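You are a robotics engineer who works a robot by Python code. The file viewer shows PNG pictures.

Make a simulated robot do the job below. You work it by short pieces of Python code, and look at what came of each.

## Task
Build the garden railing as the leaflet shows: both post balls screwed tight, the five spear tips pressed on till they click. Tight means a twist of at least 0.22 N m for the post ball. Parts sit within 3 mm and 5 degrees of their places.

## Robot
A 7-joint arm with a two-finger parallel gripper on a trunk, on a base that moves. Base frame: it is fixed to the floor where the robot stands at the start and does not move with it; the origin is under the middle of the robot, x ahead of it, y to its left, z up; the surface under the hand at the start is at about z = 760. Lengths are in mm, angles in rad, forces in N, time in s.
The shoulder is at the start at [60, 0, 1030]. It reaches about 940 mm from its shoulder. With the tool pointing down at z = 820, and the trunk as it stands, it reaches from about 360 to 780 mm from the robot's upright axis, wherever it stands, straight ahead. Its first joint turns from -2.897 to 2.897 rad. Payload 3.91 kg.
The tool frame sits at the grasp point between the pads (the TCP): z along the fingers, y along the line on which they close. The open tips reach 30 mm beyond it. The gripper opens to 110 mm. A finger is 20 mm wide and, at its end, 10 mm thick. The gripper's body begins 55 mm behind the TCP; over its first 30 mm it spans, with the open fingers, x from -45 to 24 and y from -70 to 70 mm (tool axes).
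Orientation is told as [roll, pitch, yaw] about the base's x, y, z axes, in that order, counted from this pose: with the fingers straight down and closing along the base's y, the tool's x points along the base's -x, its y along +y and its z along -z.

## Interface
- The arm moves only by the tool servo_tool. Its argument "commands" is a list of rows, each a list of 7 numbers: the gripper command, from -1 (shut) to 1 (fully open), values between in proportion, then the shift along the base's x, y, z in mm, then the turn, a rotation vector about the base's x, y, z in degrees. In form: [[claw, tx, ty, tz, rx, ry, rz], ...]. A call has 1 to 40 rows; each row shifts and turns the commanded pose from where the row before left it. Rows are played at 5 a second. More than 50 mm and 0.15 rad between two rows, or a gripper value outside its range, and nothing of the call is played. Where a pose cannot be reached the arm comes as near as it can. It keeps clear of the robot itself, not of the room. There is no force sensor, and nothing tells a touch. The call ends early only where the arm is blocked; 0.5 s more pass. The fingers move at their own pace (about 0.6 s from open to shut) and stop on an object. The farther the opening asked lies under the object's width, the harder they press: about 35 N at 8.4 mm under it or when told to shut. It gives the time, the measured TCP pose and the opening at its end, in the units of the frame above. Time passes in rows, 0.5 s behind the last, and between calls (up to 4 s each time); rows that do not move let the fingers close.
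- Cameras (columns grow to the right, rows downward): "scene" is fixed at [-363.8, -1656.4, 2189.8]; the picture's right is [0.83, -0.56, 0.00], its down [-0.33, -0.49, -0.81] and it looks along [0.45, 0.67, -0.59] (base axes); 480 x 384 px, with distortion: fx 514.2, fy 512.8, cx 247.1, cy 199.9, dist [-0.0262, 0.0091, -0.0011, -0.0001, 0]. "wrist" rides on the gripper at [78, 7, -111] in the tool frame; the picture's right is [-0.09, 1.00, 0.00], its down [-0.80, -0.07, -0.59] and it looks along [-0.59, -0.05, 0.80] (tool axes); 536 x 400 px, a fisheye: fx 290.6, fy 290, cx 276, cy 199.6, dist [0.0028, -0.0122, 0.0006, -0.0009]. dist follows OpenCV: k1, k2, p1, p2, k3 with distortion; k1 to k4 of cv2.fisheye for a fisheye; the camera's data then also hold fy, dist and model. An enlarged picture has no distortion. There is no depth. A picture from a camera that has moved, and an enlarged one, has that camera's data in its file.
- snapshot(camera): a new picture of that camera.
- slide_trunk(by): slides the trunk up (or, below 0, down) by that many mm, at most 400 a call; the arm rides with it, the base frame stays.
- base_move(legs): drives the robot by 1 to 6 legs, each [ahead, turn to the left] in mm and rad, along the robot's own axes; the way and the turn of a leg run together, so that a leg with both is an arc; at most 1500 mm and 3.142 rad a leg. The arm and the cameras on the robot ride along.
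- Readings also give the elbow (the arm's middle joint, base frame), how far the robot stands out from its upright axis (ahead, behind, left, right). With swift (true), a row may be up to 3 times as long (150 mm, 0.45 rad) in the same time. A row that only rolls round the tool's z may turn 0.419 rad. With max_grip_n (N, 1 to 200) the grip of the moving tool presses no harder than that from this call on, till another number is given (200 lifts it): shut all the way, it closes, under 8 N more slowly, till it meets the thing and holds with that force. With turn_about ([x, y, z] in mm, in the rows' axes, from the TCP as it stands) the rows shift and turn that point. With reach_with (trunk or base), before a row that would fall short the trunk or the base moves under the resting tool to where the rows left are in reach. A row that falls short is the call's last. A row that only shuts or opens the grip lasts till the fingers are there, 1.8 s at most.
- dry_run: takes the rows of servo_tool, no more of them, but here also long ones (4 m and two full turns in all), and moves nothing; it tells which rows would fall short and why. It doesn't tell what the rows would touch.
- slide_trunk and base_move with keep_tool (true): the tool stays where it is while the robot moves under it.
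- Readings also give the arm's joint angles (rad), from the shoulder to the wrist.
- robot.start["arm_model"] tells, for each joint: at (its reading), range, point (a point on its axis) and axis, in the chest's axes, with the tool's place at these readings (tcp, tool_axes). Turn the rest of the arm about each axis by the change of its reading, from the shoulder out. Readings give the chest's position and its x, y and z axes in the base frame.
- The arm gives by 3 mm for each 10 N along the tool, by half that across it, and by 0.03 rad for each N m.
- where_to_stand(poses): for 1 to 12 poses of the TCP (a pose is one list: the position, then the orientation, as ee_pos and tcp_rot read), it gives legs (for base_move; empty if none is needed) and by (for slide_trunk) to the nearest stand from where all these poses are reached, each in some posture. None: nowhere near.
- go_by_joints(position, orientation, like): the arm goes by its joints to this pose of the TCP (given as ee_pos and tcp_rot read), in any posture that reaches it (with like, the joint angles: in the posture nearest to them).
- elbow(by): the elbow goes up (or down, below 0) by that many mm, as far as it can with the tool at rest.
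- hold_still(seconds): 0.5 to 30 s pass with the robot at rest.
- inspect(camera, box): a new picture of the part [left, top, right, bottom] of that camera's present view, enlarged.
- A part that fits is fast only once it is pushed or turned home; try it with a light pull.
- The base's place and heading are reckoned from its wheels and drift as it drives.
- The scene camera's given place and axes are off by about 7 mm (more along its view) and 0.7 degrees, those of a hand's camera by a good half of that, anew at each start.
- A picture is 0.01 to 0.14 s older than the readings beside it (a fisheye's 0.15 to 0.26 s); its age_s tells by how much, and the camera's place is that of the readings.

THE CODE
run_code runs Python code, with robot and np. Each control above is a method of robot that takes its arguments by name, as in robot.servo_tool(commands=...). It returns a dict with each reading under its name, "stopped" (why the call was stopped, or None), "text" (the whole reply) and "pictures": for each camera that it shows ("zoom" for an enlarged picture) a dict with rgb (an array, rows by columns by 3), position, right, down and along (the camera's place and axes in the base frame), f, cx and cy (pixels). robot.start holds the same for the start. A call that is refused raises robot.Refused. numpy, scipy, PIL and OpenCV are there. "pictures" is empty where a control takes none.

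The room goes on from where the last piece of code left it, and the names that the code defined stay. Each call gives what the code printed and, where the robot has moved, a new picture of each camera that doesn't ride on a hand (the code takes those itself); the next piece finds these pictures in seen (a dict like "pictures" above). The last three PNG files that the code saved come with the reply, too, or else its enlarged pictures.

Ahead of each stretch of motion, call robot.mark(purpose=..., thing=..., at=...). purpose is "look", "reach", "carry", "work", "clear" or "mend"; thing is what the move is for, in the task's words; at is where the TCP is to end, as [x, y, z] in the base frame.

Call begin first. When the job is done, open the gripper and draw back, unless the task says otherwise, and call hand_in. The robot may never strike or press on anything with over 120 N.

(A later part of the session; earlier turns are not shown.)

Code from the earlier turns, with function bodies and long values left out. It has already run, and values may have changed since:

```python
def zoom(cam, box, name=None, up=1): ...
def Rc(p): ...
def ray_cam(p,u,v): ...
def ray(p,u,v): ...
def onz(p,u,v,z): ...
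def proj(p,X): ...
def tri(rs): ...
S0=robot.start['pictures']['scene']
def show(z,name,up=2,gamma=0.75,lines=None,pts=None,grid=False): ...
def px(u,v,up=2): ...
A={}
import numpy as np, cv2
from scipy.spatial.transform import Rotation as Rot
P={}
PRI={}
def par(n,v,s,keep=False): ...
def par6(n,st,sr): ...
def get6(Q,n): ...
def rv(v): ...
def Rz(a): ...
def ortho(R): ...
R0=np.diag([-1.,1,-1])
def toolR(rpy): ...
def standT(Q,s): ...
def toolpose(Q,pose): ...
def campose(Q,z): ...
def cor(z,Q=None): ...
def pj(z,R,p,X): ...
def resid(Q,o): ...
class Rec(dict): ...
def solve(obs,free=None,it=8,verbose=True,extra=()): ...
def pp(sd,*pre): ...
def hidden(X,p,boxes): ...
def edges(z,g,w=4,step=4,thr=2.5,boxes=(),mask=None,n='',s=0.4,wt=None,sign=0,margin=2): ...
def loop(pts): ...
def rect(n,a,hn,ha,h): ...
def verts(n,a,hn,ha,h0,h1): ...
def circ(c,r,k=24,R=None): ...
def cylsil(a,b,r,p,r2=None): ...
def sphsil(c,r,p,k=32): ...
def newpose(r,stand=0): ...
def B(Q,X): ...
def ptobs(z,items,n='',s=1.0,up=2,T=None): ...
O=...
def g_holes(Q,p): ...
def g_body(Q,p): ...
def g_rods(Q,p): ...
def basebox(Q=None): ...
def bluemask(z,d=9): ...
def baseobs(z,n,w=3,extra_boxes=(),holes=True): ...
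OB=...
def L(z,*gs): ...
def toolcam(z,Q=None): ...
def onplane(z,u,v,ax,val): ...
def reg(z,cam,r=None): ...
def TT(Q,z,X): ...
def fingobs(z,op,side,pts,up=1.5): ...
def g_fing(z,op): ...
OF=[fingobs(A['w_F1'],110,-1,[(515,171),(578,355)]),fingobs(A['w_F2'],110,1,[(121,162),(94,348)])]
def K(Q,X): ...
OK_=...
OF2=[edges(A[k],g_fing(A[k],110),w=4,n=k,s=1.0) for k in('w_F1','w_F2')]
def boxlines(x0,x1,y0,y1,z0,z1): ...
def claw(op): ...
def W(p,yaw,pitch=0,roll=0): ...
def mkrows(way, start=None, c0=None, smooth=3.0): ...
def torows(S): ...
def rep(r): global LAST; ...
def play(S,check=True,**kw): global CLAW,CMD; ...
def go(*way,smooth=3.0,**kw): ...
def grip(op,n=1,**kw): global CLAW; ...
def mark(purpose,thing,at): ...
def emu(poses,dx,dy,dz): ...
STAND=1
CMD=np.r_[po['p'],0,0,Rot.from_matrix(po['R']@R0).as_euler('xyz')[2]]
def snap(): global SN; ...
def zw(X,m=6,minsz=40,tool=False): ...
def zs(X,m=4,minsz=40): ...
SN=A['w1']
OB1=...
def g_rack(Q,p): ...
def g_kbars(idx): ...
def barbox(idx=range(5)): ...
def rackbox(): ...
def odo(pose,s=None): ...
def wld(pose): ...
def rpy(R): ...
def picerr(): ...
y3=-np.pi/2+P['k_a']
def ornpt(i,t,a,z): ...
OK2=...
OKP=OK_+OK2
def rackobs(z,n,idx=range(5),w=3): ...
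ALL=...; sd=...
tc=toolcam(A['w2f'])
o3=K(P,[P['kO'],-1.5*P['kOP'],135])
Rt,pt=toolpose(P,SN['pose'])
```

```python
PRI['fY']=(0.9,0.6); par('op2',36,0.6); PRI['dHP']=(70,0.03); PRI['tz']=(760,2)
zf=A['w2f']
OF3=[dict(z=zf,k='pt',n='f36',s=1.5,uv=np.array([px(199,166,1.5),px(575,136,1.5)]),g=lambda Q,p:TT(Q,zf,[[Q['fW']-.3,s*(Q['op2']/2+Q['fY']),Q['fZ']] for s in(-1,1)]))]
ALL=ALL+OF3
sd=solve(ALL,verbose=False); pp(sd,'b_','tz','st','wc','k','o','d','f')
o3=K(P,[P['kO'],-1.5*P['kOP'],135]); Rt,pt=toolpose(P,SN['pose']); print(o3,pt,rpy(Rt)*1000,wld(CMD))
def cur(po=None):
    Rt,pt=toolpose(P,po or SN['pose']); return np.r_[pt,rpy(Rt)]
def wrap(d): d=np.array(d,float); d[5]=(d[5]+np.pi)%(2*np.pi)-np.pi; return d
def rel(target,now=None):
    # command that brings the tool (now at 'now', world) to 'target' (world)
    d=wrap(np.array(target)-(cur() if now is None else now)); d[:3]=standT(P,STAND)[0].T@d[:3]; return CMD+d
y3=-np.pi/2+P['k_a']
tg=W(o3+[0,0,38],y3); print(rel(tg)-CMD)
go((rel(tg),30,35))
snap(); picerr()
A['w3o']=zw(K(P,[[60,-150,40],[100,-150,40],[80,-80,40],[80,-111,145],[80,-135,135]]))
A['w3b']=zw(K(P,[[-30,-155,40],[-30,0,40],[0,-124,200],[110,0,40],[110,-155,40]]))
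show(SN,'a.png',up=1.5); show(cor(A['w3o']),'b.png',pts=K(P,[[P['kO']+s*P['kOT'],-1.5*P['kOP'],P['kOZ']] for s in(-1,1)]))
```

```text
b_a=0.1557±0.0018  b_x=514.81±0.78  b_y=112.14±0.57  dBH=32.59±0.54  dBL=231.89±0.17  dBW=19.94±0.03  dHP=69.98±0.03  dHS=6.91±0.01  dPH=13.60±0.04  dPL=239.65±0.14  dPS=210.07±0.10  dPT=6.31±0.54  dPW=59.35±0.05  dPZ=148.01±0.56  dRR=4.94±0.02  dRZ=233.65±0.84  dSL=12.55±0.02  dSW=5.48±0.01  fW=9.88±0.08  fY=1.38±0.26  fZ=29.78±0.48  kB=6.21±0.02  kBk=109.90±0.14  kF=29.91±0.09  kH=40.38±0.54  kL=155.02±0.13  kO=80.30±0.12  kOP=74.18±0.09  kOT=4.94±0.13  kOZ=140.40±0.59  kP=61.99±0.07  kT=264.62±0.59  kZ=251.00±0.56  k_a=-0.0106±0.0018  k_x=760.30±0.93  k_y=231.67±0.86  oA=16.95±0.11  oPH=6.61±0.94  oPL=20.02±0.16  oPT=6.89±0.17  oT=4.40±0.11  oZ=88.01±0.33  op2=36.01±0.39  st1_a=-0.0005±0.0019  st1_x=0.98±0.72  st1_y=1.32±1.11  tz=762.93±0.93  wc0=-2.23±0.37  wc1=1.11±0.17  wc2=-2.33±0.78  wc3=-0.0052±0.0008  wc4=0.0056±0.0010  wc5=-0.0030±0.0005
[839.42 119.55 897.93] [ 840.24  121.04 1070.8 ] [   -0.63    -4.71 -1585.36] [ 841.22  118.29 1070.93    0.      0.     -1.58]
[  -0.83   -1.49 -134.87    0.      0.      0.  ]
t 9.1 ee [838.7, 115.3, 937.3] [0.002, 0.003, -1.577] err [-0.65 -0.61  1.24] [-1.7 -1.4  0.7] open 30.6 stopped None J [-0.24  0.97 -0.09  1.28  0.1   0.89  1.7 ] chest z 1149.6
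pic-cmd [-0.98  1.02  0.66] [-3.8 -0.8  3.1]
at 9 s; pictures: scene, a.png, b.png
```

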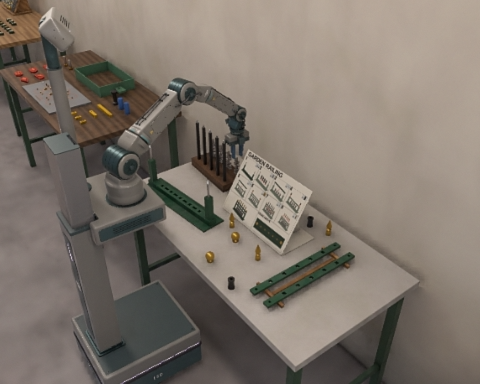

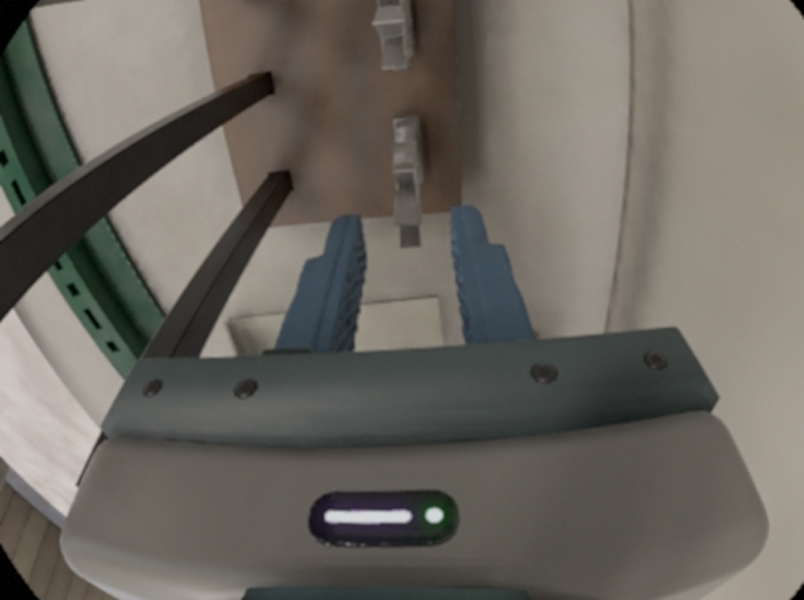

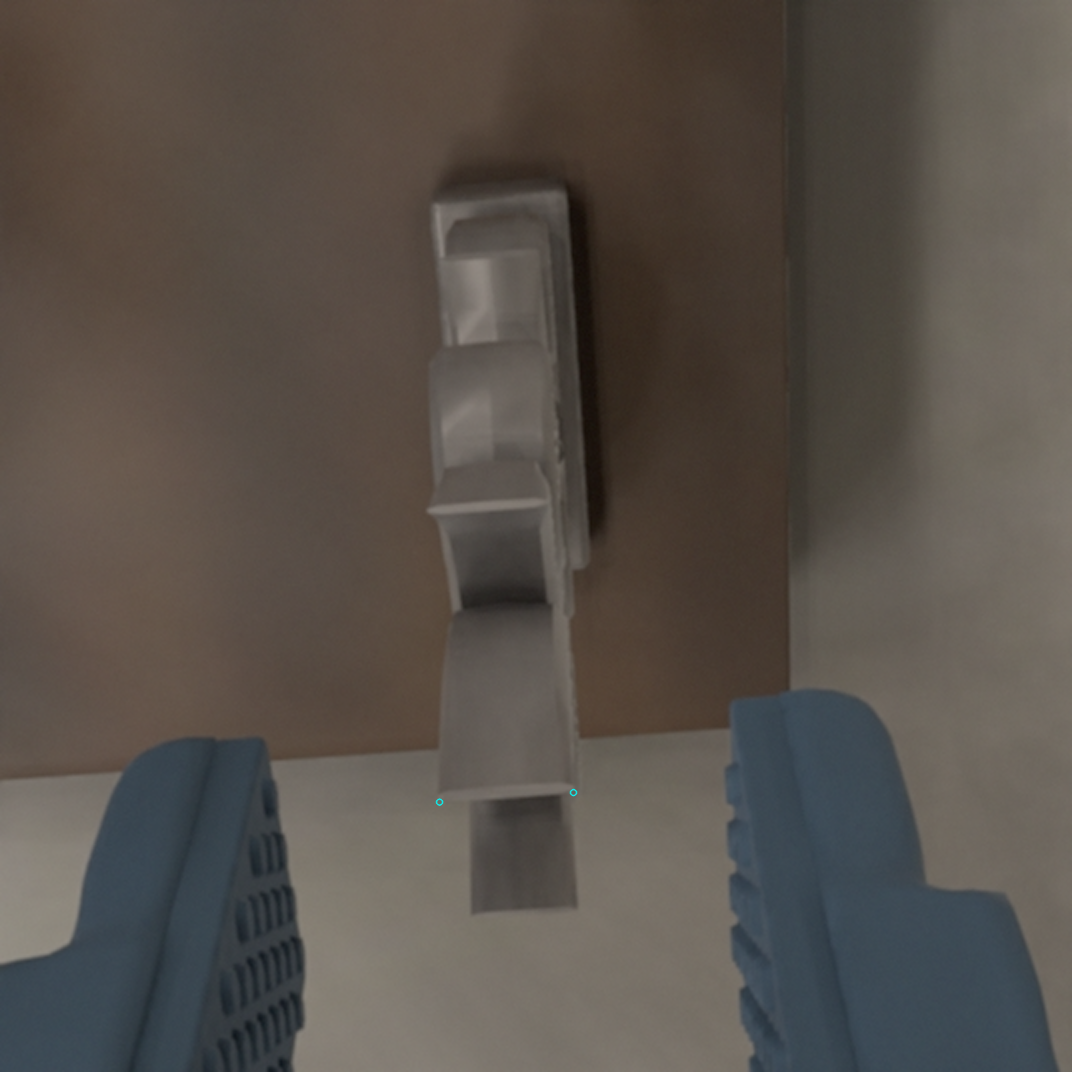

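```python
A['w3t']=reg(zoom('wrist',[335,200,385,245]),'wrist'); show(A['w3t'],'c.png',up=1)
O3=[ptobs(A['w3o'],[(ornpt(3,'-kOT',0,'kOZ'),(439,799)),(ornpt(3,'kOT',0,'kOZ'),(575,792)),(ornpt(3,'-oT','oA','kH+oZ'),(428,512)),(ornpt(3,'oT','oA','kH+oZ'),(548,503)),(ornpt(3,'-oT','-oA','kH+oZ'),(472,914)),(ornpt(3,'oT','-oA','kH+oZ'),(578,908)),(ornpt(3,'-oPT','oPL','kH+oPH'),(430,202)),(ornpt(3,'oPT','oPL','kH+oPH'),(567,193)),(ornpt(3,'oPT','-oPL','kH+oPH'),(588,569))],'w3o',T=K,s=1.5)]
O3+=rackobs(A['w3b'],'3b',w=4)+rackobs(A['w3o'],'3o',w=4)
ALL+=O3; sd=solve(ALL,verbose=False); pp(sd,'tz','wc','kO','o',f"n{SN['pose']['id']}_")
o3=K(P,[P['kO'],-1.5*P['kOP'],133]); y3=-np.pi/2+P['k_a']
tg=W(o3,y3); print(cur(),tg,(rel(tg)-CMD)*[1,1,1,1e3,1e3,1e3])
```

```text
kO=80.21±0.10  kOP=74.22±0.08  kOT=4.96±0.10  kOZ=140.57±0.58  n3_0=-0.07±0.33  n3_1=-0.31±0.32  n3_2=-0.12±0.29  n3_3=-0.0000±0.0008  n3_4=0.0011±0.0009  n3_5=0.0001±0.0009  oA=16.95±0.09  oPH=6.71±0.64  oPL=19.96±0.12  oPT=6.90±0.13  oT=4.39±0.08  oZ=87.98±0.28  op2=36.08±0.38  tz=762.85±0.90  wc0=-2.32±0.35  wc1=1.13±0.16  wc2=-2.16±0.75  wc3=-0.0053±0.0007  wc4=0.0054±0.0009  wc5=-0.0030±0.0005
[839.38 117.34 936.6    0.     0.    -1.58] [839.48 119.46 895.85   0.     0.    -1.58] [  0.09   2.12 -40.76  -0.35  -0.81  -6.3 ]
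at 9 s; pictures: c.png
```

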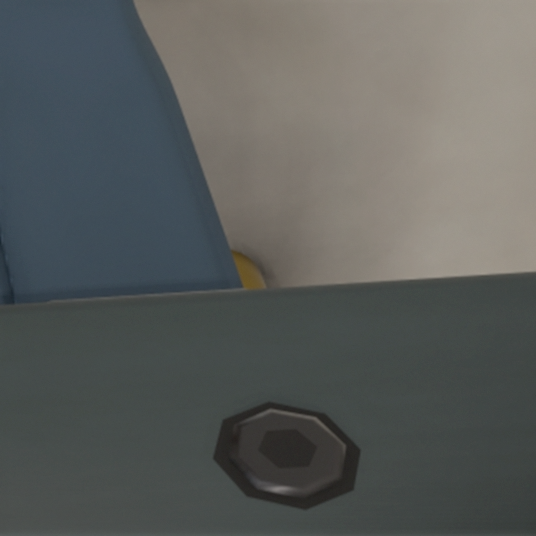

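```python
print('tip5',onz(cor(A['w3t']),228,285,P['tz']))
c=rel(tg); c[5]=CMD[5]-0.003; c[3:5]=CMD[3:5]
go((c,24,20),smooth=2)
grip(0)
snap(); picerr()
A['w4o']=zw(K(P,[[60,-150,40],[100,-150,40],[80,-80,40],[80,-111,145],[80,-135,135]]))
A['w4b']=zw(K(P,[[-30,-155,40],[-30,0,40],[0,-124,160],[110,0,40],[110,-155,40]]))
show(SN,'a.png',up=1.5); show(cor(A['w4o']),'b.png',pts=K(P,[[P['kO']+s*P['kOT'],-1.5*P['kOP'],P['kOZ']] for s in(-1,1)]+[[P['kO']+s*P['oPT'],-1.5*P['kOP']+P['oPL'],P['kH']+P['oPH']] for s in(-1,1)]))
```

```text
tip5 [934.33 -73.32 762.85]
t 11.0 ee [838.7, 118.0, 896.2] [0.0, 0.003, -1.585] err [-0.75 -0.02  0.9 ] [-1.7  0.7 -4.3] open 24.0 stopped None J [-0.24  1.04 -0.09  1.27  0.11  0.83  1.7 ] chest z 1149.6
t 11.6 ee [838.8, 118.1, 896.1] [0.0, 0.003, -1.585] err [-0.65  0.08  0.8 ] [-1.7  0.7 -4.3] open 9.0 stopped None J [-0.24  1.04 -0.09  1.27  0.11  0.83  1.7 ] chest z 1149.6
pic-cmd [-1.14  0.42 -0.8 ] [-6.1 -1.  -3.9]
at 12 s; pictures: scene, a.png, b.png
```

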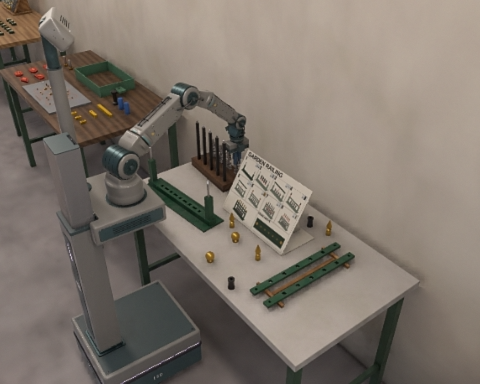

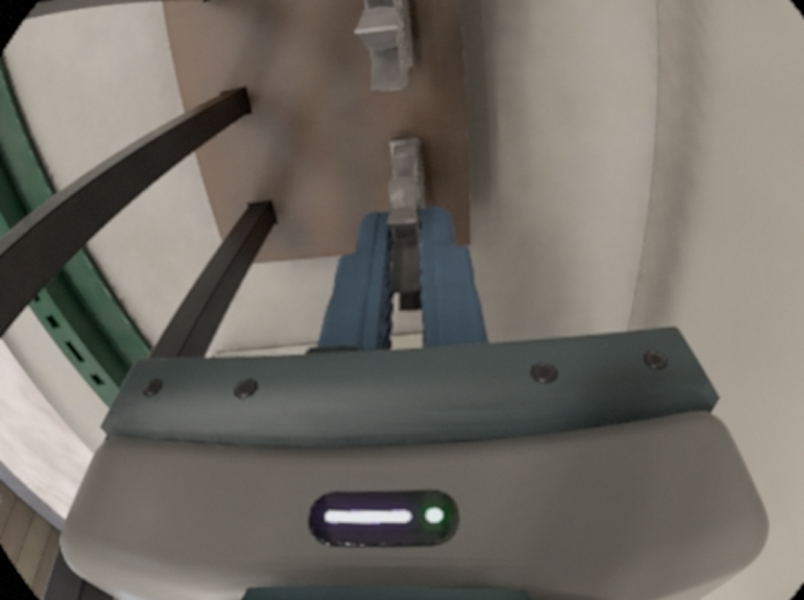

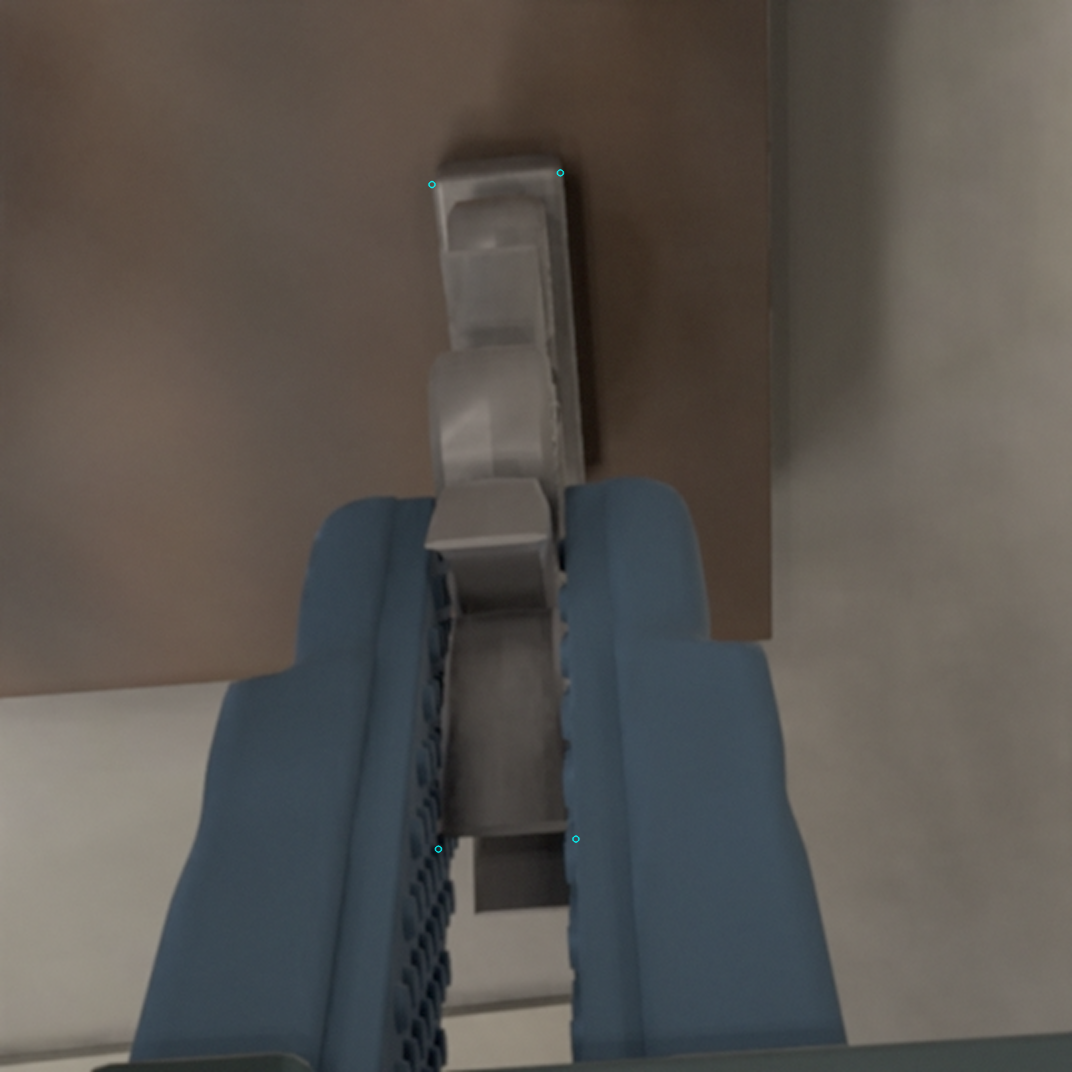

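```python
O4=rackobs(A['w4b'],'4b',w=5)+rackobs(A['w4o'],'4o',w=5); ALL+=O4; sd=solve(ALL,verbose=False)
GP=cur(); print('grasp',GP, 'orn foot', K(P,[P['kO'],-1.5*P['kOP'],P['kH']]))
s3=B(P,[0,-105,P['dBH']]); hz=GP[2]-(P['tz']+P['kH'])
mark('carry','ornament',s3+[0,0,hz])
a=CMD.copy(); a[2]+=35; b=CMD.copy(); b[2]+=275
h=odo(W(s3+[0,0,hz+42],-np.pi/2+P['b_a']))
c=h.copy(); c[0]=690; c[1]=(b[1]+h[1])/2+5; c[2]=b[2]
d=h.copy(); d[2]+=70
go((a,0,18),(b,0,45),(c,0,45),(d,0,45),(h,0,25))
snap(); picerr()
A['w5o']=zw([[35,-25,100],[35,25,100],[-10,-25,0],[-10,25,0]],tool=True)
A['w5b']=zw(B(P,[[-60,-120,0],[60,-120,0],[-60,80,0],[60,80,0]]))
A['s5']=zs(np.array([s3+[0,0,-10],s3+[0,0,150]]))
show(SN,'a.png',up=1.5); show(cor(A['w5o']),'b.png',lines=L(A['w5o'],g_holes)); show(cor(A['s5']),'c.png',lines=L(A['s5'],g_holes))
```

```text
grasp [839.29 119.01 895.63   0.     0.    -1.59] orn foot [839.57 119.47 802.82]
t 16.5 ee [526.9, 5.6, 929.0] [0.003, -0.002, -1.414] err [-3.33 -1.91 -0.87] [-1.5 -3.3  0.6] open 9.0 stopped None J [-0.07  0.47 -0.06  2.48  0.13  0.18  1.31] chest z 1149.7
pic-cmd [-3.69 -0.43 -0.39] [-3.3 -2.4 -0.6]
at 16 s; pictures: scene, a.png, b.png, c.png
```

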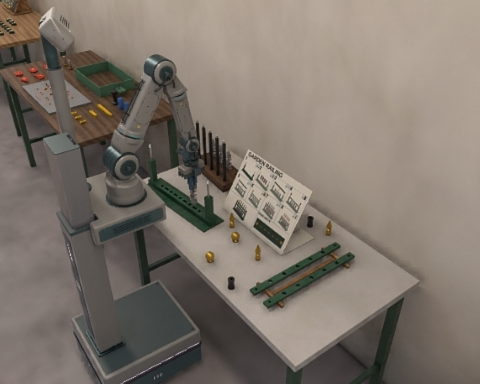

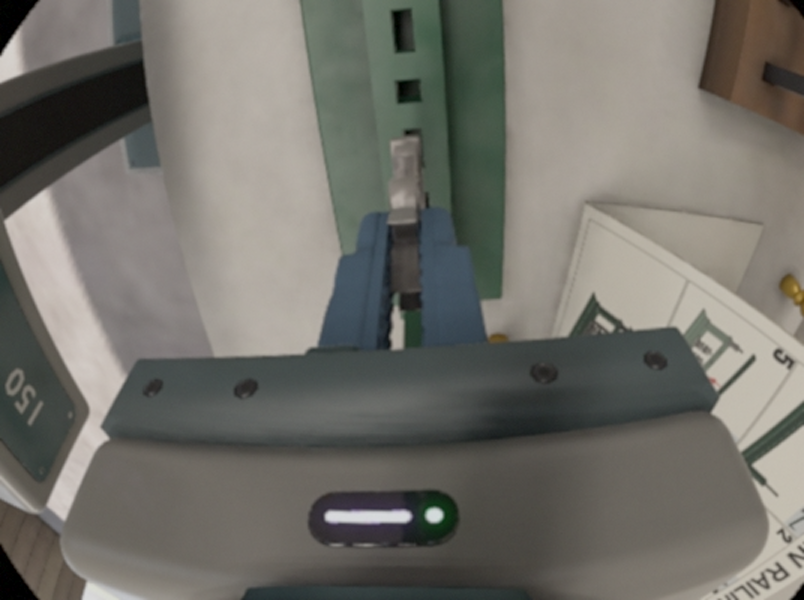

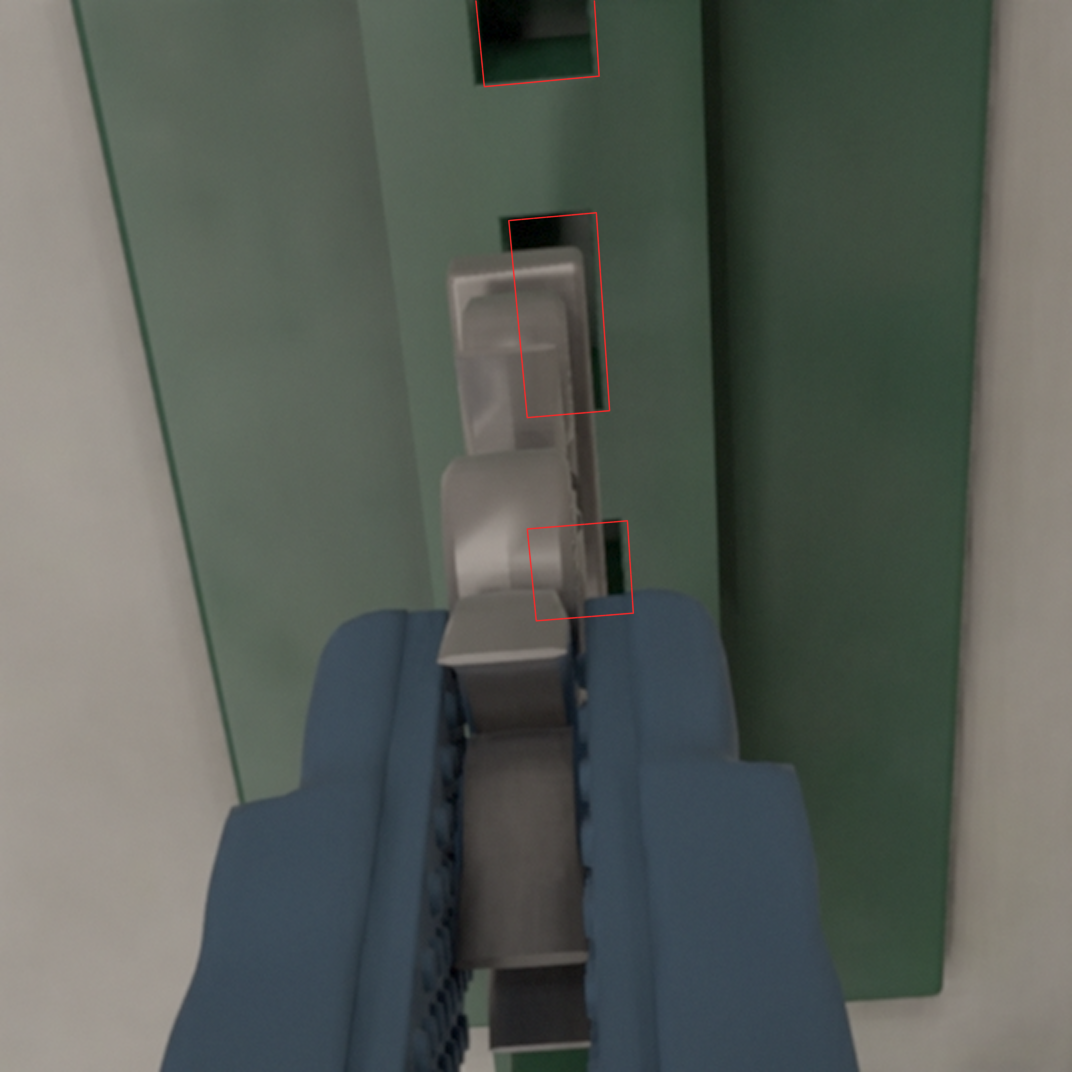

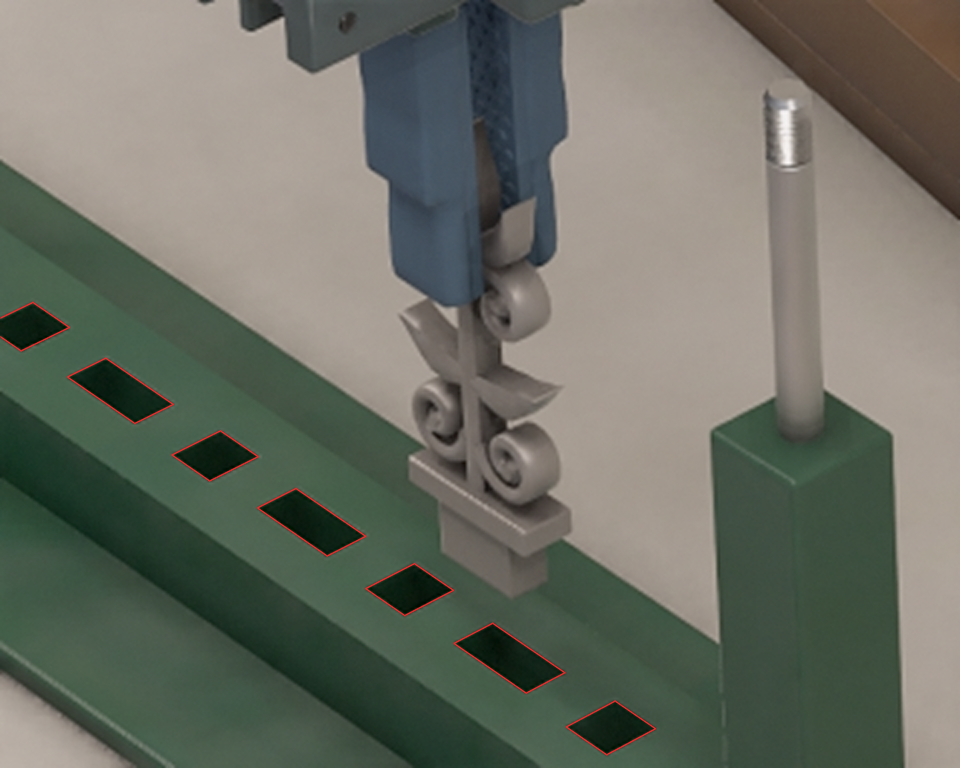

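```python
HELD={}
def hold(name,Rw,pw,po,st=0.7,sr=0.01):
    Rt,pt=toolpose(P,po); HELD[name]=(Rt.T@Rw,Rt.T@(np.array(pw)-pt))
    for i in range(6): par(f'{name}_{i}',0,(np.broadcast_to(st,3)[i] if i<3 else np.broadcast_to(sr,3)[i-3]))
def heldpose(Q,name,po):
    Rt,pt=toolpose(Q,po); Rh,ph=HELD[name]; e=get6(Q,name+'_'); return Rt@Rh@rv(e[3:]), pt+Rt@(ph+Rh@e[:3])
def HT(name,po):
    def T(Q,X):
        R,p=heldpose(Q,name,po); return np.asarray(X,float)@R.T+p
    return T
def hbox(name,po,c,hs):
    R,p=heldpose(P,name,po); return (R,p+R@np.array(c,float),hs)
hold('h3',Rz(P['k_a']),K(P,[P['kO'],-1.5*P['kOP'],P['kH']]),A['w4o']['pose'])
par('oTD',14,3);par('oTL',12,.5);par('oTT',5,.5); par('oH',100,1)
po=SN['pose']; T=HT('h3',po)
Oo=[ptobs(A['w5o'],[('-oT,oA,oZ',(438,663)),('oT,oA,oZ',(570,652)),('-oT,-oA,oZ',(490,1050)),('-oPT,oPL,oPH',(446,277)),('oPT,oPL,oPH',(583,265)),('-kOT,0,oH',(457,967))],'wo',T=T,s=1.5),
    ptobs(A['s5'],[('-oTT,-oTL,-oTD',(513,596)),('oTT,-oTL,-oTD',(547,580)),('-oTT,oTL,-oTD',(442,551)),('-oPT,oPL,oPH',(408,456)),('-oPT,oPL,0',(409,481)),('oPT,-oPL,oPH',(571,509)),('oPT,-oPL,0',(572,534)),('-oPT,-oPL,0',(526,556)),('oT,-oA,oZ',(534,197))],'so',T=T,s=1.5)]
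def ornbox(name,po): return [hbox(name,po,[0,0,3.3],[6.9,20,3.3]),hbox(name,po,[0,0,-7],[5,12,7]),hbox(name,po,[0,0,48],[5.5,17,45])]
def g_tab(T): return lambda Q,p:T(Q,rect(0,0,Q['oTT'],Q['oTL'],-Q['oTD'])+verts(0,0,Q['oTT'],Q['oTL'],-Q['oTD'],0))
def g_plinth(T): return lambda Q,p:T(Q,rect(0,0,Q['oPT'],Q['oPL'],0)+rect(0,0,Q['oPT'],Q['oPL'],Q['oPH']))
for w_ in(7,3):
    bx=ornbox('h3',po)
    O5=baseobs(A['w5b'],'5b',w=w_,extra_boxes=bx)+baseobs(A['w5o'],'5o',w=w_,extra_boxes=bx)+baseobs(A['s5'],'5s',w=3,extra_boxes=bx)
    sd=solve(ALL+O5+Oo,verbose=False)
for t in range(2):
    bx=ornbox('h3',po)
    Oe=[edges(A['s5'],g_tab(T),w=3,boxes=bx[:2],n='tab',s=.4,step=2),edges(A['s5'],g_plinth(T),w=3,boxes=bx,n='pl',s=.8,step=3),edges(A['w5o'],g_plinth(T),w=4,boxes=bx,n='wpl',s=1.5,step=3,thr=5,mask=bluemask(A['w5o']))]
    sd=solve(ALL+O5+Oo+Oe,verbose=False)
def med(os): print(' '.join(f"{o['n']}:{np.median(np.abs(resid(P,o)))*o['s']:.2f}({len(o['uv'])})" for o in os))
med(O5+Oo+Oe); pp(sd,'h3','o','wc','b_','tz','st',f"n{po['id']}_")
def inB(R,p): return np.r_[Rz(P['b_a']).T@(p-B(P,[0,0,0])),1000*Rot.from_matrix(Rz(P['b_a']).T@R).as_rotvec()]
R,p=heldpose(P,'h3',po); print('tab bottom in base',inB(R,p+R@[0,0,-P['oTD']]))
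show(cor(A['s5']),'c.png',lines=L(A['s5'],g_tab(T),g_plinth(T)));show(cor(A['w5o']),'b.png',lines=L(A['w5o'],g_holes,g_plinth(T)))
```

```text
5bb:0.14(1148) 5bh:0.46(231) 5ob:0.18(1052) 5oh:0.34(102) 5sb:0.30(266) 5sr:0.19(62) 5sh:0.09(204) wo:0.80(6) so:0.55(9) tab:0.10(56) pl:0.28(60) wpl:0.83(155)
b_a=0.1555±0.0018  b_x=515.46±0.73  b_y=112.07±0.57  h3_0=0.11±0.07  h3_1=0.10±0.27  h3_2=0.63±0.50  h3_3=-0.0024±0.0022  h3_4=0.0001±0.0015  h3_5=-0.0020±0.0029  n5_0=0.67±0.27  n5_1=-0.09±0.30  n5_2=-0.51±0.23  n5_3=-0.0005±0.0011  n5_4=0.0000±0.0008  n5_5=0.0015±0.0007  oA=16.93±0.08  oH=99.96±0.40  oPH=6.87±0.14  oPL=19.90±0.09  oPT=6.73±0.05  oT=4.43±0.07  oTD=15.88±0.12  oTL=12.20±0.06  oTT=5.11±0.05  oZ=87.97±0.23  op2=36.20±0.35  st1_a=-0.0001±0.0018  st1_x=1.77±0.67  st1_y=0.90±0.99  tz=762.00±0.73  wc0=-2.51±0.28  wc1=1.17±0.14  wc2=-1.60±0.51  wc3=-0.0051±0.0006  wc4=0.0051±0.0008  wc5=-0.0030±0.0004
tab bottom in base [  -2.38 -105.     58.9    -6.58    0.05    3.  ]
at 16 s; pictures: c.png, b.png
```

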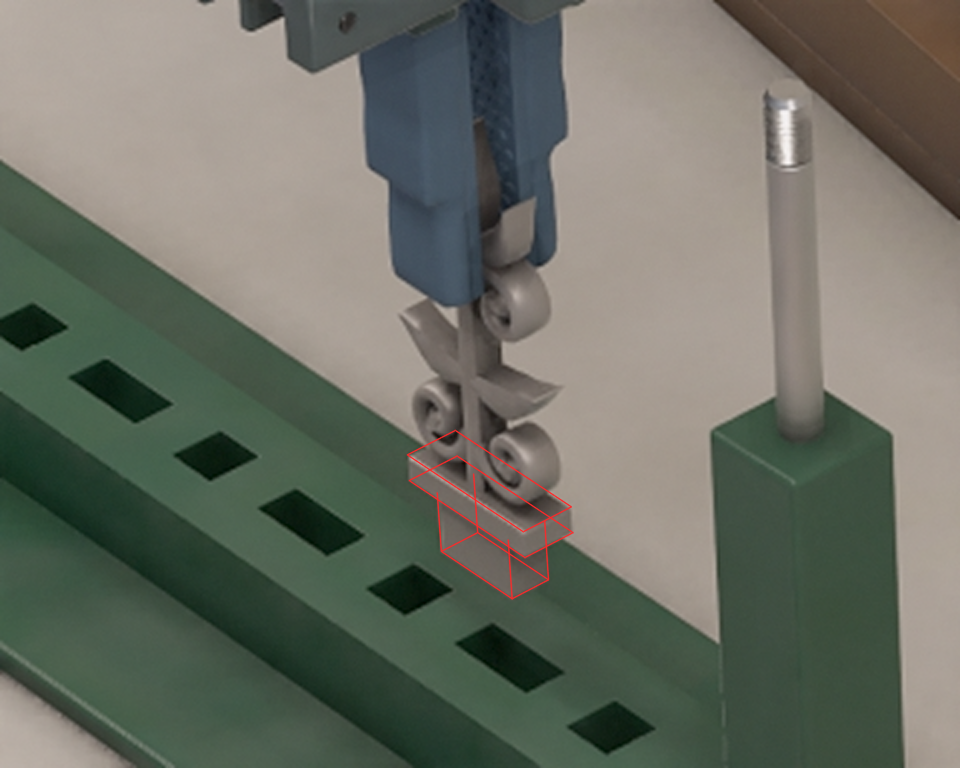

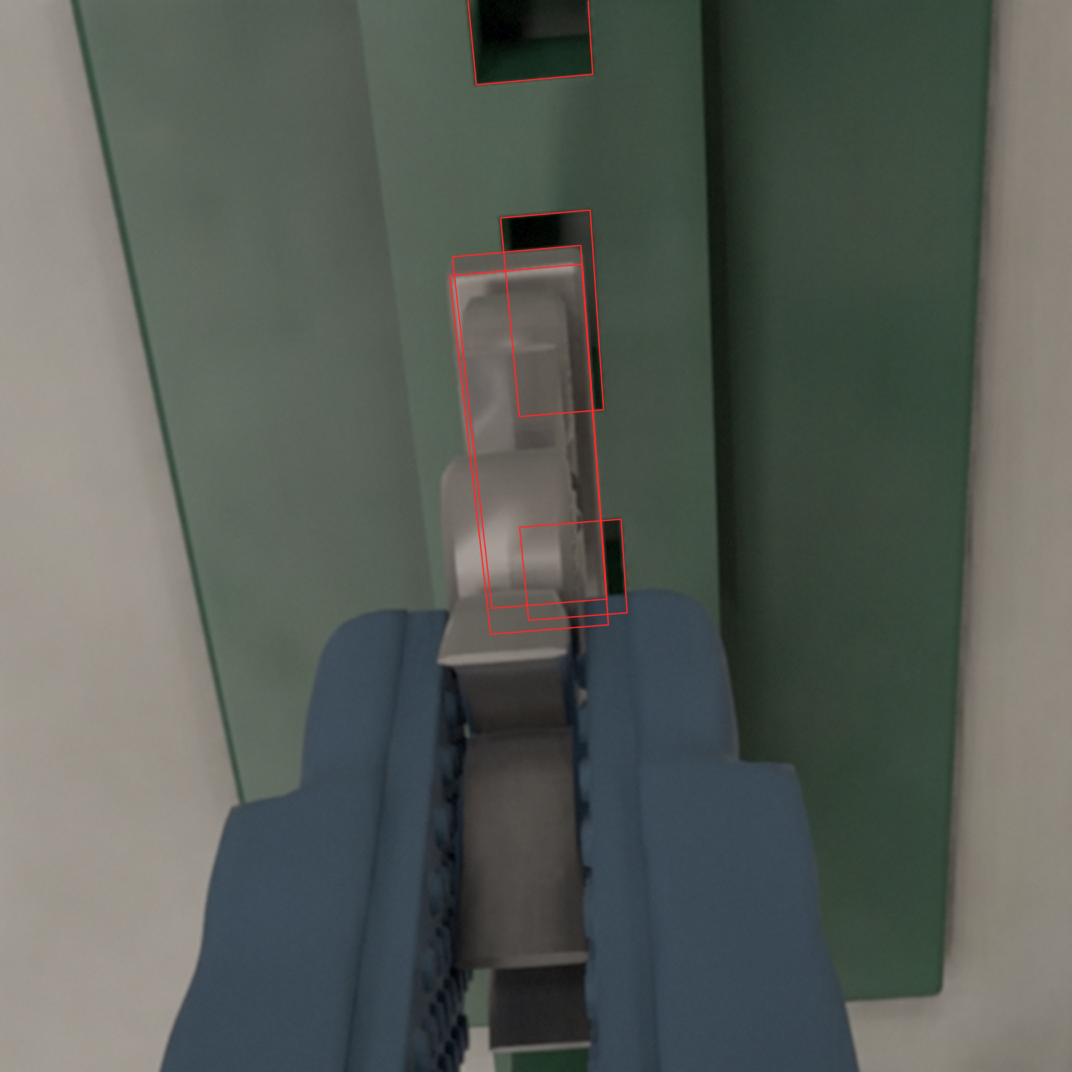

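```python
ALL+=O5+Oo+Oe
def align(name,pt_obj,Rgoal,pgoal,po=None,rot=1.0):
    # command that takes point pt_obj of the held thing to pgoal with its axes at Rgoal
    po=po or SN['pose']; R,p=heldpose(P,name,po); Rt,pt=toolpose(P,po); q=p+R@np.array(pt_obj,float)
    dR=rv(Rot.from_matrix(Rgoal@R.T).as_rotvec()*rot); pt2=np.array(pgoal)+dR@(pt-q)
    Rs=standT(P,STAND)[0]; c=CMD.copy(); c[:3]+=Rs.T@(pt2-pt); c[3:]=CMD[3:]+wrap(np.r_[0,0,0,rpy(Rs.T@dR@Rs@toolR(CMD[3:]))-CMD[3:]])[3:]
    return c
def orn_check(name,slot,fit_h=False,pics=True,w0=7):
    snap(); po=SN['pose']; T=HT(name,po); a=(1.5-slot)*70; sg=np.sign(np.sin(-CMD[5]))
    zo=zw(T(P,[[-25,sg*35,0],[25,sg*35,0],[-25,-sg*10,100],[25,-sg*10,100]]))
    zb=zw(B(P,[[-60,a-sg*15,0],[60,a-sg*15,0],[-60,a+sg*150,0],[60,a+sg*150,0]]))
    s=B(P,[0,a,P['dBH']]); zz=zs(np.array([s+[0,0,-10],s+[0,0,120]]))
    fr=[f"n{po['id']}_"]+([name] if fit_h else [])
    for w_ in(w0,3):
        bx=ornbox(name,po); ex=bx+PLACED()
        Ob=baseobs(zb,'b',w=w_,extra_boxes=ex)+baseobs(zo,'o',w=w_,extra_boxes=ex)
        sd=solve(Ob,free=fr[:1],verbose=False)
    Oe=[]
    for w_ in(4,2.5):
        bx=ornbox(name,po)
        Oe=[edges(zz,g_tab(T),w=w_,boxes=bx[:2]+basebox()+PLACED(),n='tab',s=.4,step=2),edges(zz,g_plinth(T),w=w_,boxes=bx+basebox()+PLACED(),n='pl',s=.8,step=3),edges(zo,g_plinth(T),w=w_+1,boxes=bx,n='wpl',s=1.5,step=3,thr=5,mask=bluemask(zo))]
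        Oe=[o for o in Oe if len(o['uv'])>3]
        if fit_h: sd=solve(Ob+Oe,free=fr,verbose=False)
    med(Ob+Oe); R,p=heldpose(P,name,po)
    print('tab bottom rel. slot top',inB(R,p+R@[0,0,-P['oTD']])-[0,a,P['dBH'],0,0,0],'h',get6(P,name+'_')*[1,1,1,1e3,1e3,1e3],'true-cmd',wrap(cur()-wld(CMD))*[1,1,1,1e3,1e3,1e3])
    if pics: show(cor(zz),'c.png',up=1.5,lines=L(zz,g_tab(T),g_plinth(T)));show(cor(zo),'b.png',up=1.25,lines=L(zo,g_holes,g_plinth(T)))
    return Ob,Oe,zo,zz
DONE_O=[]
def PLACED(): return [(Rz(P['b_a']),B(P,[0,(1.5-i)*70,P['dBH']+50]),[8,23,51]) for i in DONE_O]
c=align('h3',[0,0,-16],Rz(P['b_a']),B(P,[0,-105,P['dBH']+3]),rot=0.5); print((c-CMD)*[1,1,1,1e3,1e3,1e3])
go((c,0,12),smooth=2)
Ob,Oe,zo,zz=orn_check('h3',3)
```

```text
[  2.41   0.01 -23.3    0.02   3.29  -1.5 ]
t 17.7 ee [532.0, 6.9, 907.5] [0.003, -0.002, -1.414] err [-0.64 -0.63  0.93] [-4.8 -3.8  2.1] open 9.0 stopped None J [-0.06  0.55 -0.04  2.47  0.14  0.12  1.3 ] chest z 1149.7
bb:0.24(1615) bh:0.53(193) ob:0.13(1424) oh:0.31(50) tab:1.66(61) pl:1.42(71) wpl:0.74(141)
tab bottom rel. slot top [ 1.2   0.01  4.74 -6.06 -0.12  2.53] h [ 0.11  0.1   0.63 -2.37  0.1  -2.03] true-cmd [-1.89 -0.03  0.73  1.92 -6.96  1.93]
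at 18 s; pictures: scene, c.png, b.png
```

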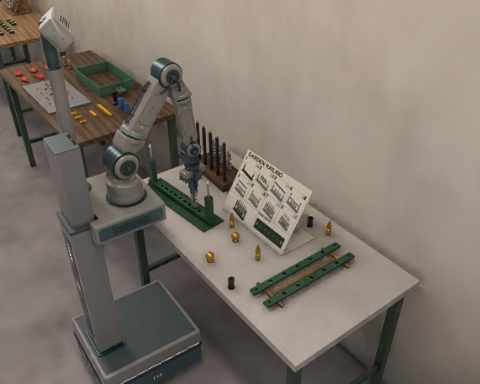

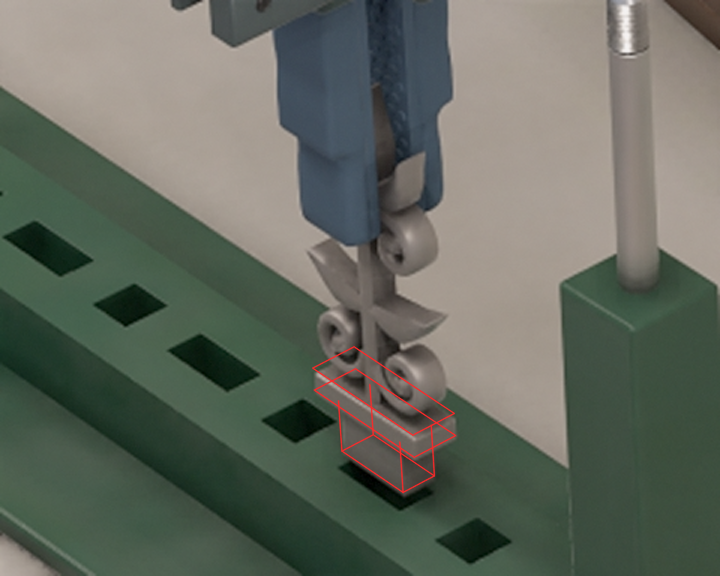

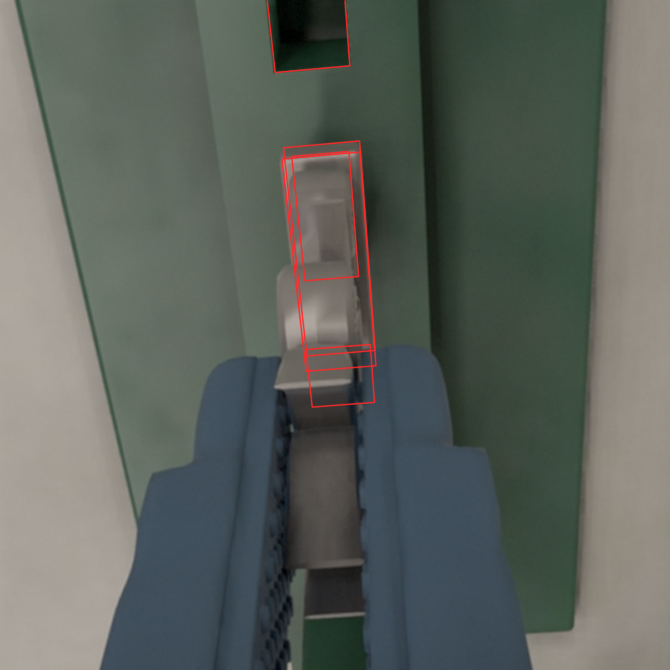

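```python
def orn_check(name,slot,fit_h=False,pics=True,w0=7):
    snap(); po=SN['pose']; T=HT(name,po); a=(1.5-slot)*70; sg=np.sign(np.sin(-CMD[5]))
    zo=zw(T(P,[[-25,sg*35,0],[25,sg*35,0],[-25,-sg*10,100],[25,-sg*10,100]]))
    zb=zw(B(P,[[-60,a-sg*15,0],[60,a-sg*15,0],[-60,a+sg*150,0],[60,a+sg*150,0]]))
    s=B(P,[0,a,P['dBH']]); zz=zs(np.array([s+[0,0,-10],s+[0,0,120]]))
    fr=[f"n{po['id']}_"]+([name] if fit_h else [])
    for w_ in(w0,3):
        bx=ornbox(name,po); ex=bx+PLACED()
        Ob=baseobs(zb,'b',w=w_,extra_boxes=ex)+baseobs(zo,'o',w=w_,extra_boxes=ex)
        sd=solve(Ob,free=fr[:1],verbose=False)
    for w_ in(4,2.5,2.5):
        bx=ornbox(name,po)
        Oe=[edges(zz,g_tab(T),w=w_,boxes=bx[:2]+basebox()+PLACED(),n='tab',s=.4,step=2),edges(zz,g_plinth(T),w=w_,boxes=bx+basebox()+PLACED(),n='pl',s=.8,step=3),edges(zo,g_plinth(T),w=w_+1,boxes=bx,n='wpl',s=1.5,step=3,thr=5,mask=bluemask(zo))]
        Oe=[o for o in Oe if len(o['uv'])>3]
        sd=solve(Ob+Oe,free=fr,verbose=False)
    med(Ob+Oe); R,p=heldpose(P,name,po)
    print('tab bottom rel. slot top',inB(R,p+R@[0,0,-P['oTD']])-[0,a,P['dBH'],0,0,0],'h',get6(P,name+'_')*[1,1,1,1e3,1e3,1e3],'true-cmd',wrap(cur()-wld(CMD))*[1,1,1,1e3,1e3,1e3])
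    if pics: show(cor(zz),'c.png',up=1.5,lines=L(zz,g_tab(T),g_plinth(T)));show(cor(zo),'b.png',up=1.25,lines=L(zo,g_holes,g_plinth(T)))
    return Ob,Oe,zo,zz
Ob,Oe,zo,zz=orn_check('h3',3,pics=False)
c=align('h3',[0,0,-16],Rz(P['b_a']),B(P,[0,-105,P['dBH']+1.5]),rot=0); print((c-CMD)*[1,1,1,1e3,1e3,1e3])
go((c,0,5),smooth=1)
Ob,Oe,zo,zz=orn_check('h3',3)
```

```text
bb:0.44(1643) bh:0.50(191) ob:0.77(1446) oh:0.34(50) tab:0.38(61) pl:0.26(73) wpl:0.74(140)
tab bottom rel. slot top [ 1.24 -0.14  3.83 -1.95  1.27  3.3 ] h [ 0.11  0.1   0.63 -2.37  0.1  -2.03] true-cmd [-1.61 -0.58 -0.18  0.52 -2.85  2.71]
[-1.24 -0.06 -2.22  0.    0.    0.  ]
t 18.6 ee [530.6, 8.8, 905.1] [0.001, -0.002, -1.414] err [-0.8   1.33  0.75] [-5.1 -1.8  2.1] open 9.0 stopped None J [-0.06  0.56 -0.03  2.47  0.14  0.12  1.3 ] chest z 1149.7
bb:0.37(1711) bh:0.47(196) ob:0.61(1503) oh:0.30(54) tab:0.41(58) pl:0.70(73) wpl:0.79(146)
tab bottom rel. slot top [ 0.61  0.7   1.41 -4.55 -0.32  2.72] h [ 0.11  0.1   0.63 -2.37  0.1  -2.03] true-cmd [-1.34  0.46 -0.39  2.1  -5.45  2.13]
at 19 s; pictures: scene, c.png, b.png
```

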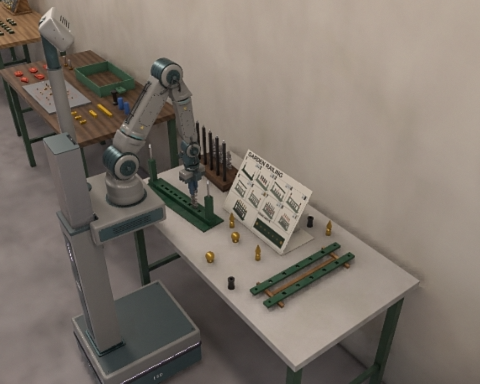

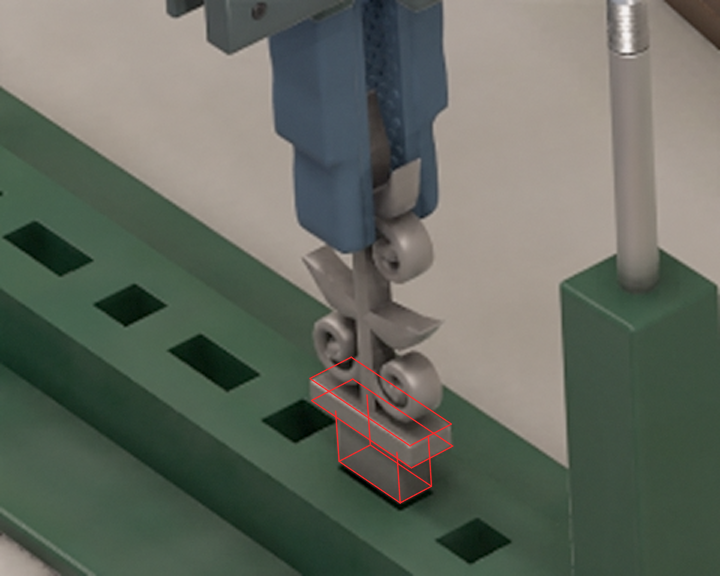

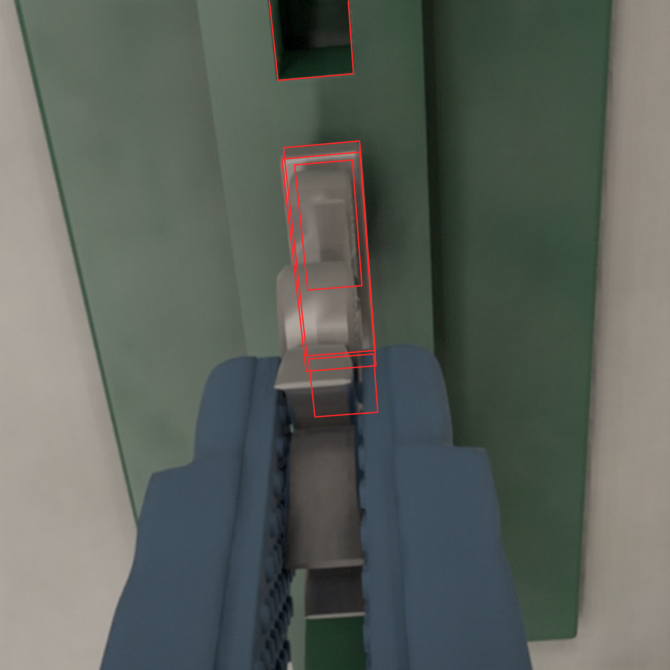

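```python
c=align('h3',[0,0,-16],Rz(P['b_a']),B(P,[0,-105,P['dBH']+1.0]),rot=0); c2=c.copy(); c2[2]-=6.5
go((c,0,1.5),(c2,0,3),smooth=1)
Ob,Oe,zo,zz=orn_check('h3',3)
```

```text
t 19.7 ee [530.1, 6.4, 898.4] [0.001, -0.002, -1.414] err [-0.81 -0.29  0.84] [-5.1 -1.8  2.1] open 9.0 stopped None J [-0.05  0.58 -0.03  2.47  0.15  0.09  1.3 ] chest z 1149.7
bb:0.29(2019) bh:0.51(190) ob:0.43(1787) oh:0.26(55) tab:0.59(22) pl:0.52(72) wpl:0.76(145)
tab bottom rel. slot top [-0.14  0.03 -4.29 -4.49 -1.36  2.71] h [ 0.11  0.1   0.63 -2.37  0.1  -2.03] true-cmd [-1.59  0.44  0.71  3.15 -5.39  2.11]
at 20 s; pictures: scene, c.png, b.png
```

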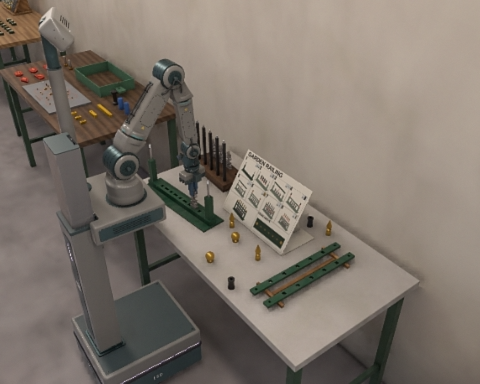

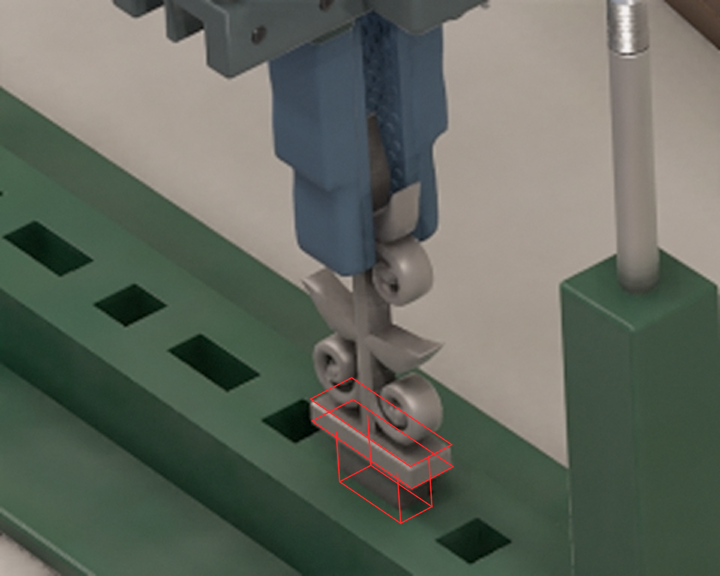

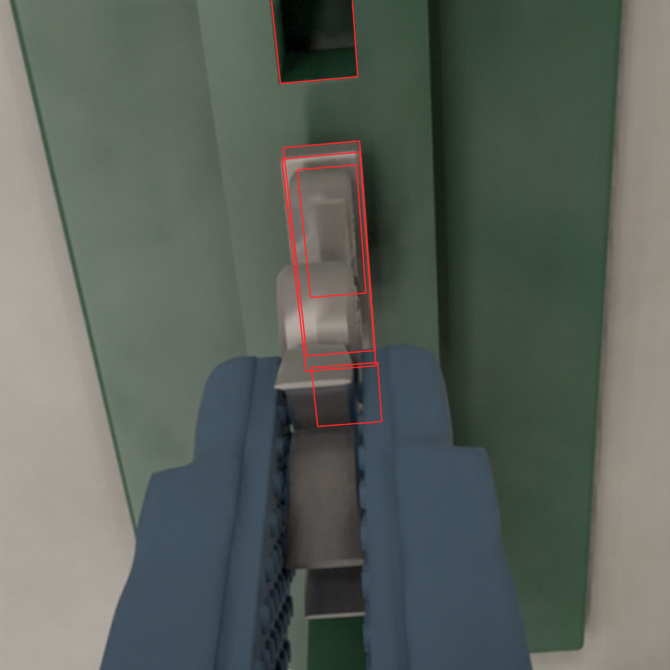

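```python
c=CMD.copy(); c[2]-=11.7+2.5
go((c,0,6),smooth=1.5)
Ob,Oe,zo,zz=orn_check('h3',3)
show(zz,'c.png')
```

```text
t 20.7 ee [530.2, 6.3, 888.1] [0.005, 0.002, -1.416] err [-0.71 -0.39  4.74] [-0.5 -5.1  0.1] open 9.0 stopped None J [-0.03  0.61 -0.01  2.46  0.15  0.06  1.29] chest z 1149.7
bb:0.22(991) bh:0.52(185) ob:0.47(1274) oh:0.26(74) pl:1.04(73) wpl:0.63(140)
tab bottom rel. slot top [  0.19   0.35 -15.48  -4.44   0.33   3.46] h [ 0.11  0.1   0.63 -2.37  0.1  -2.03] true-cmd [-1.13  0.83  3.72  1.46 -5.34  2.87]
at 21 s; pictures: scene, b.png, c.png
```

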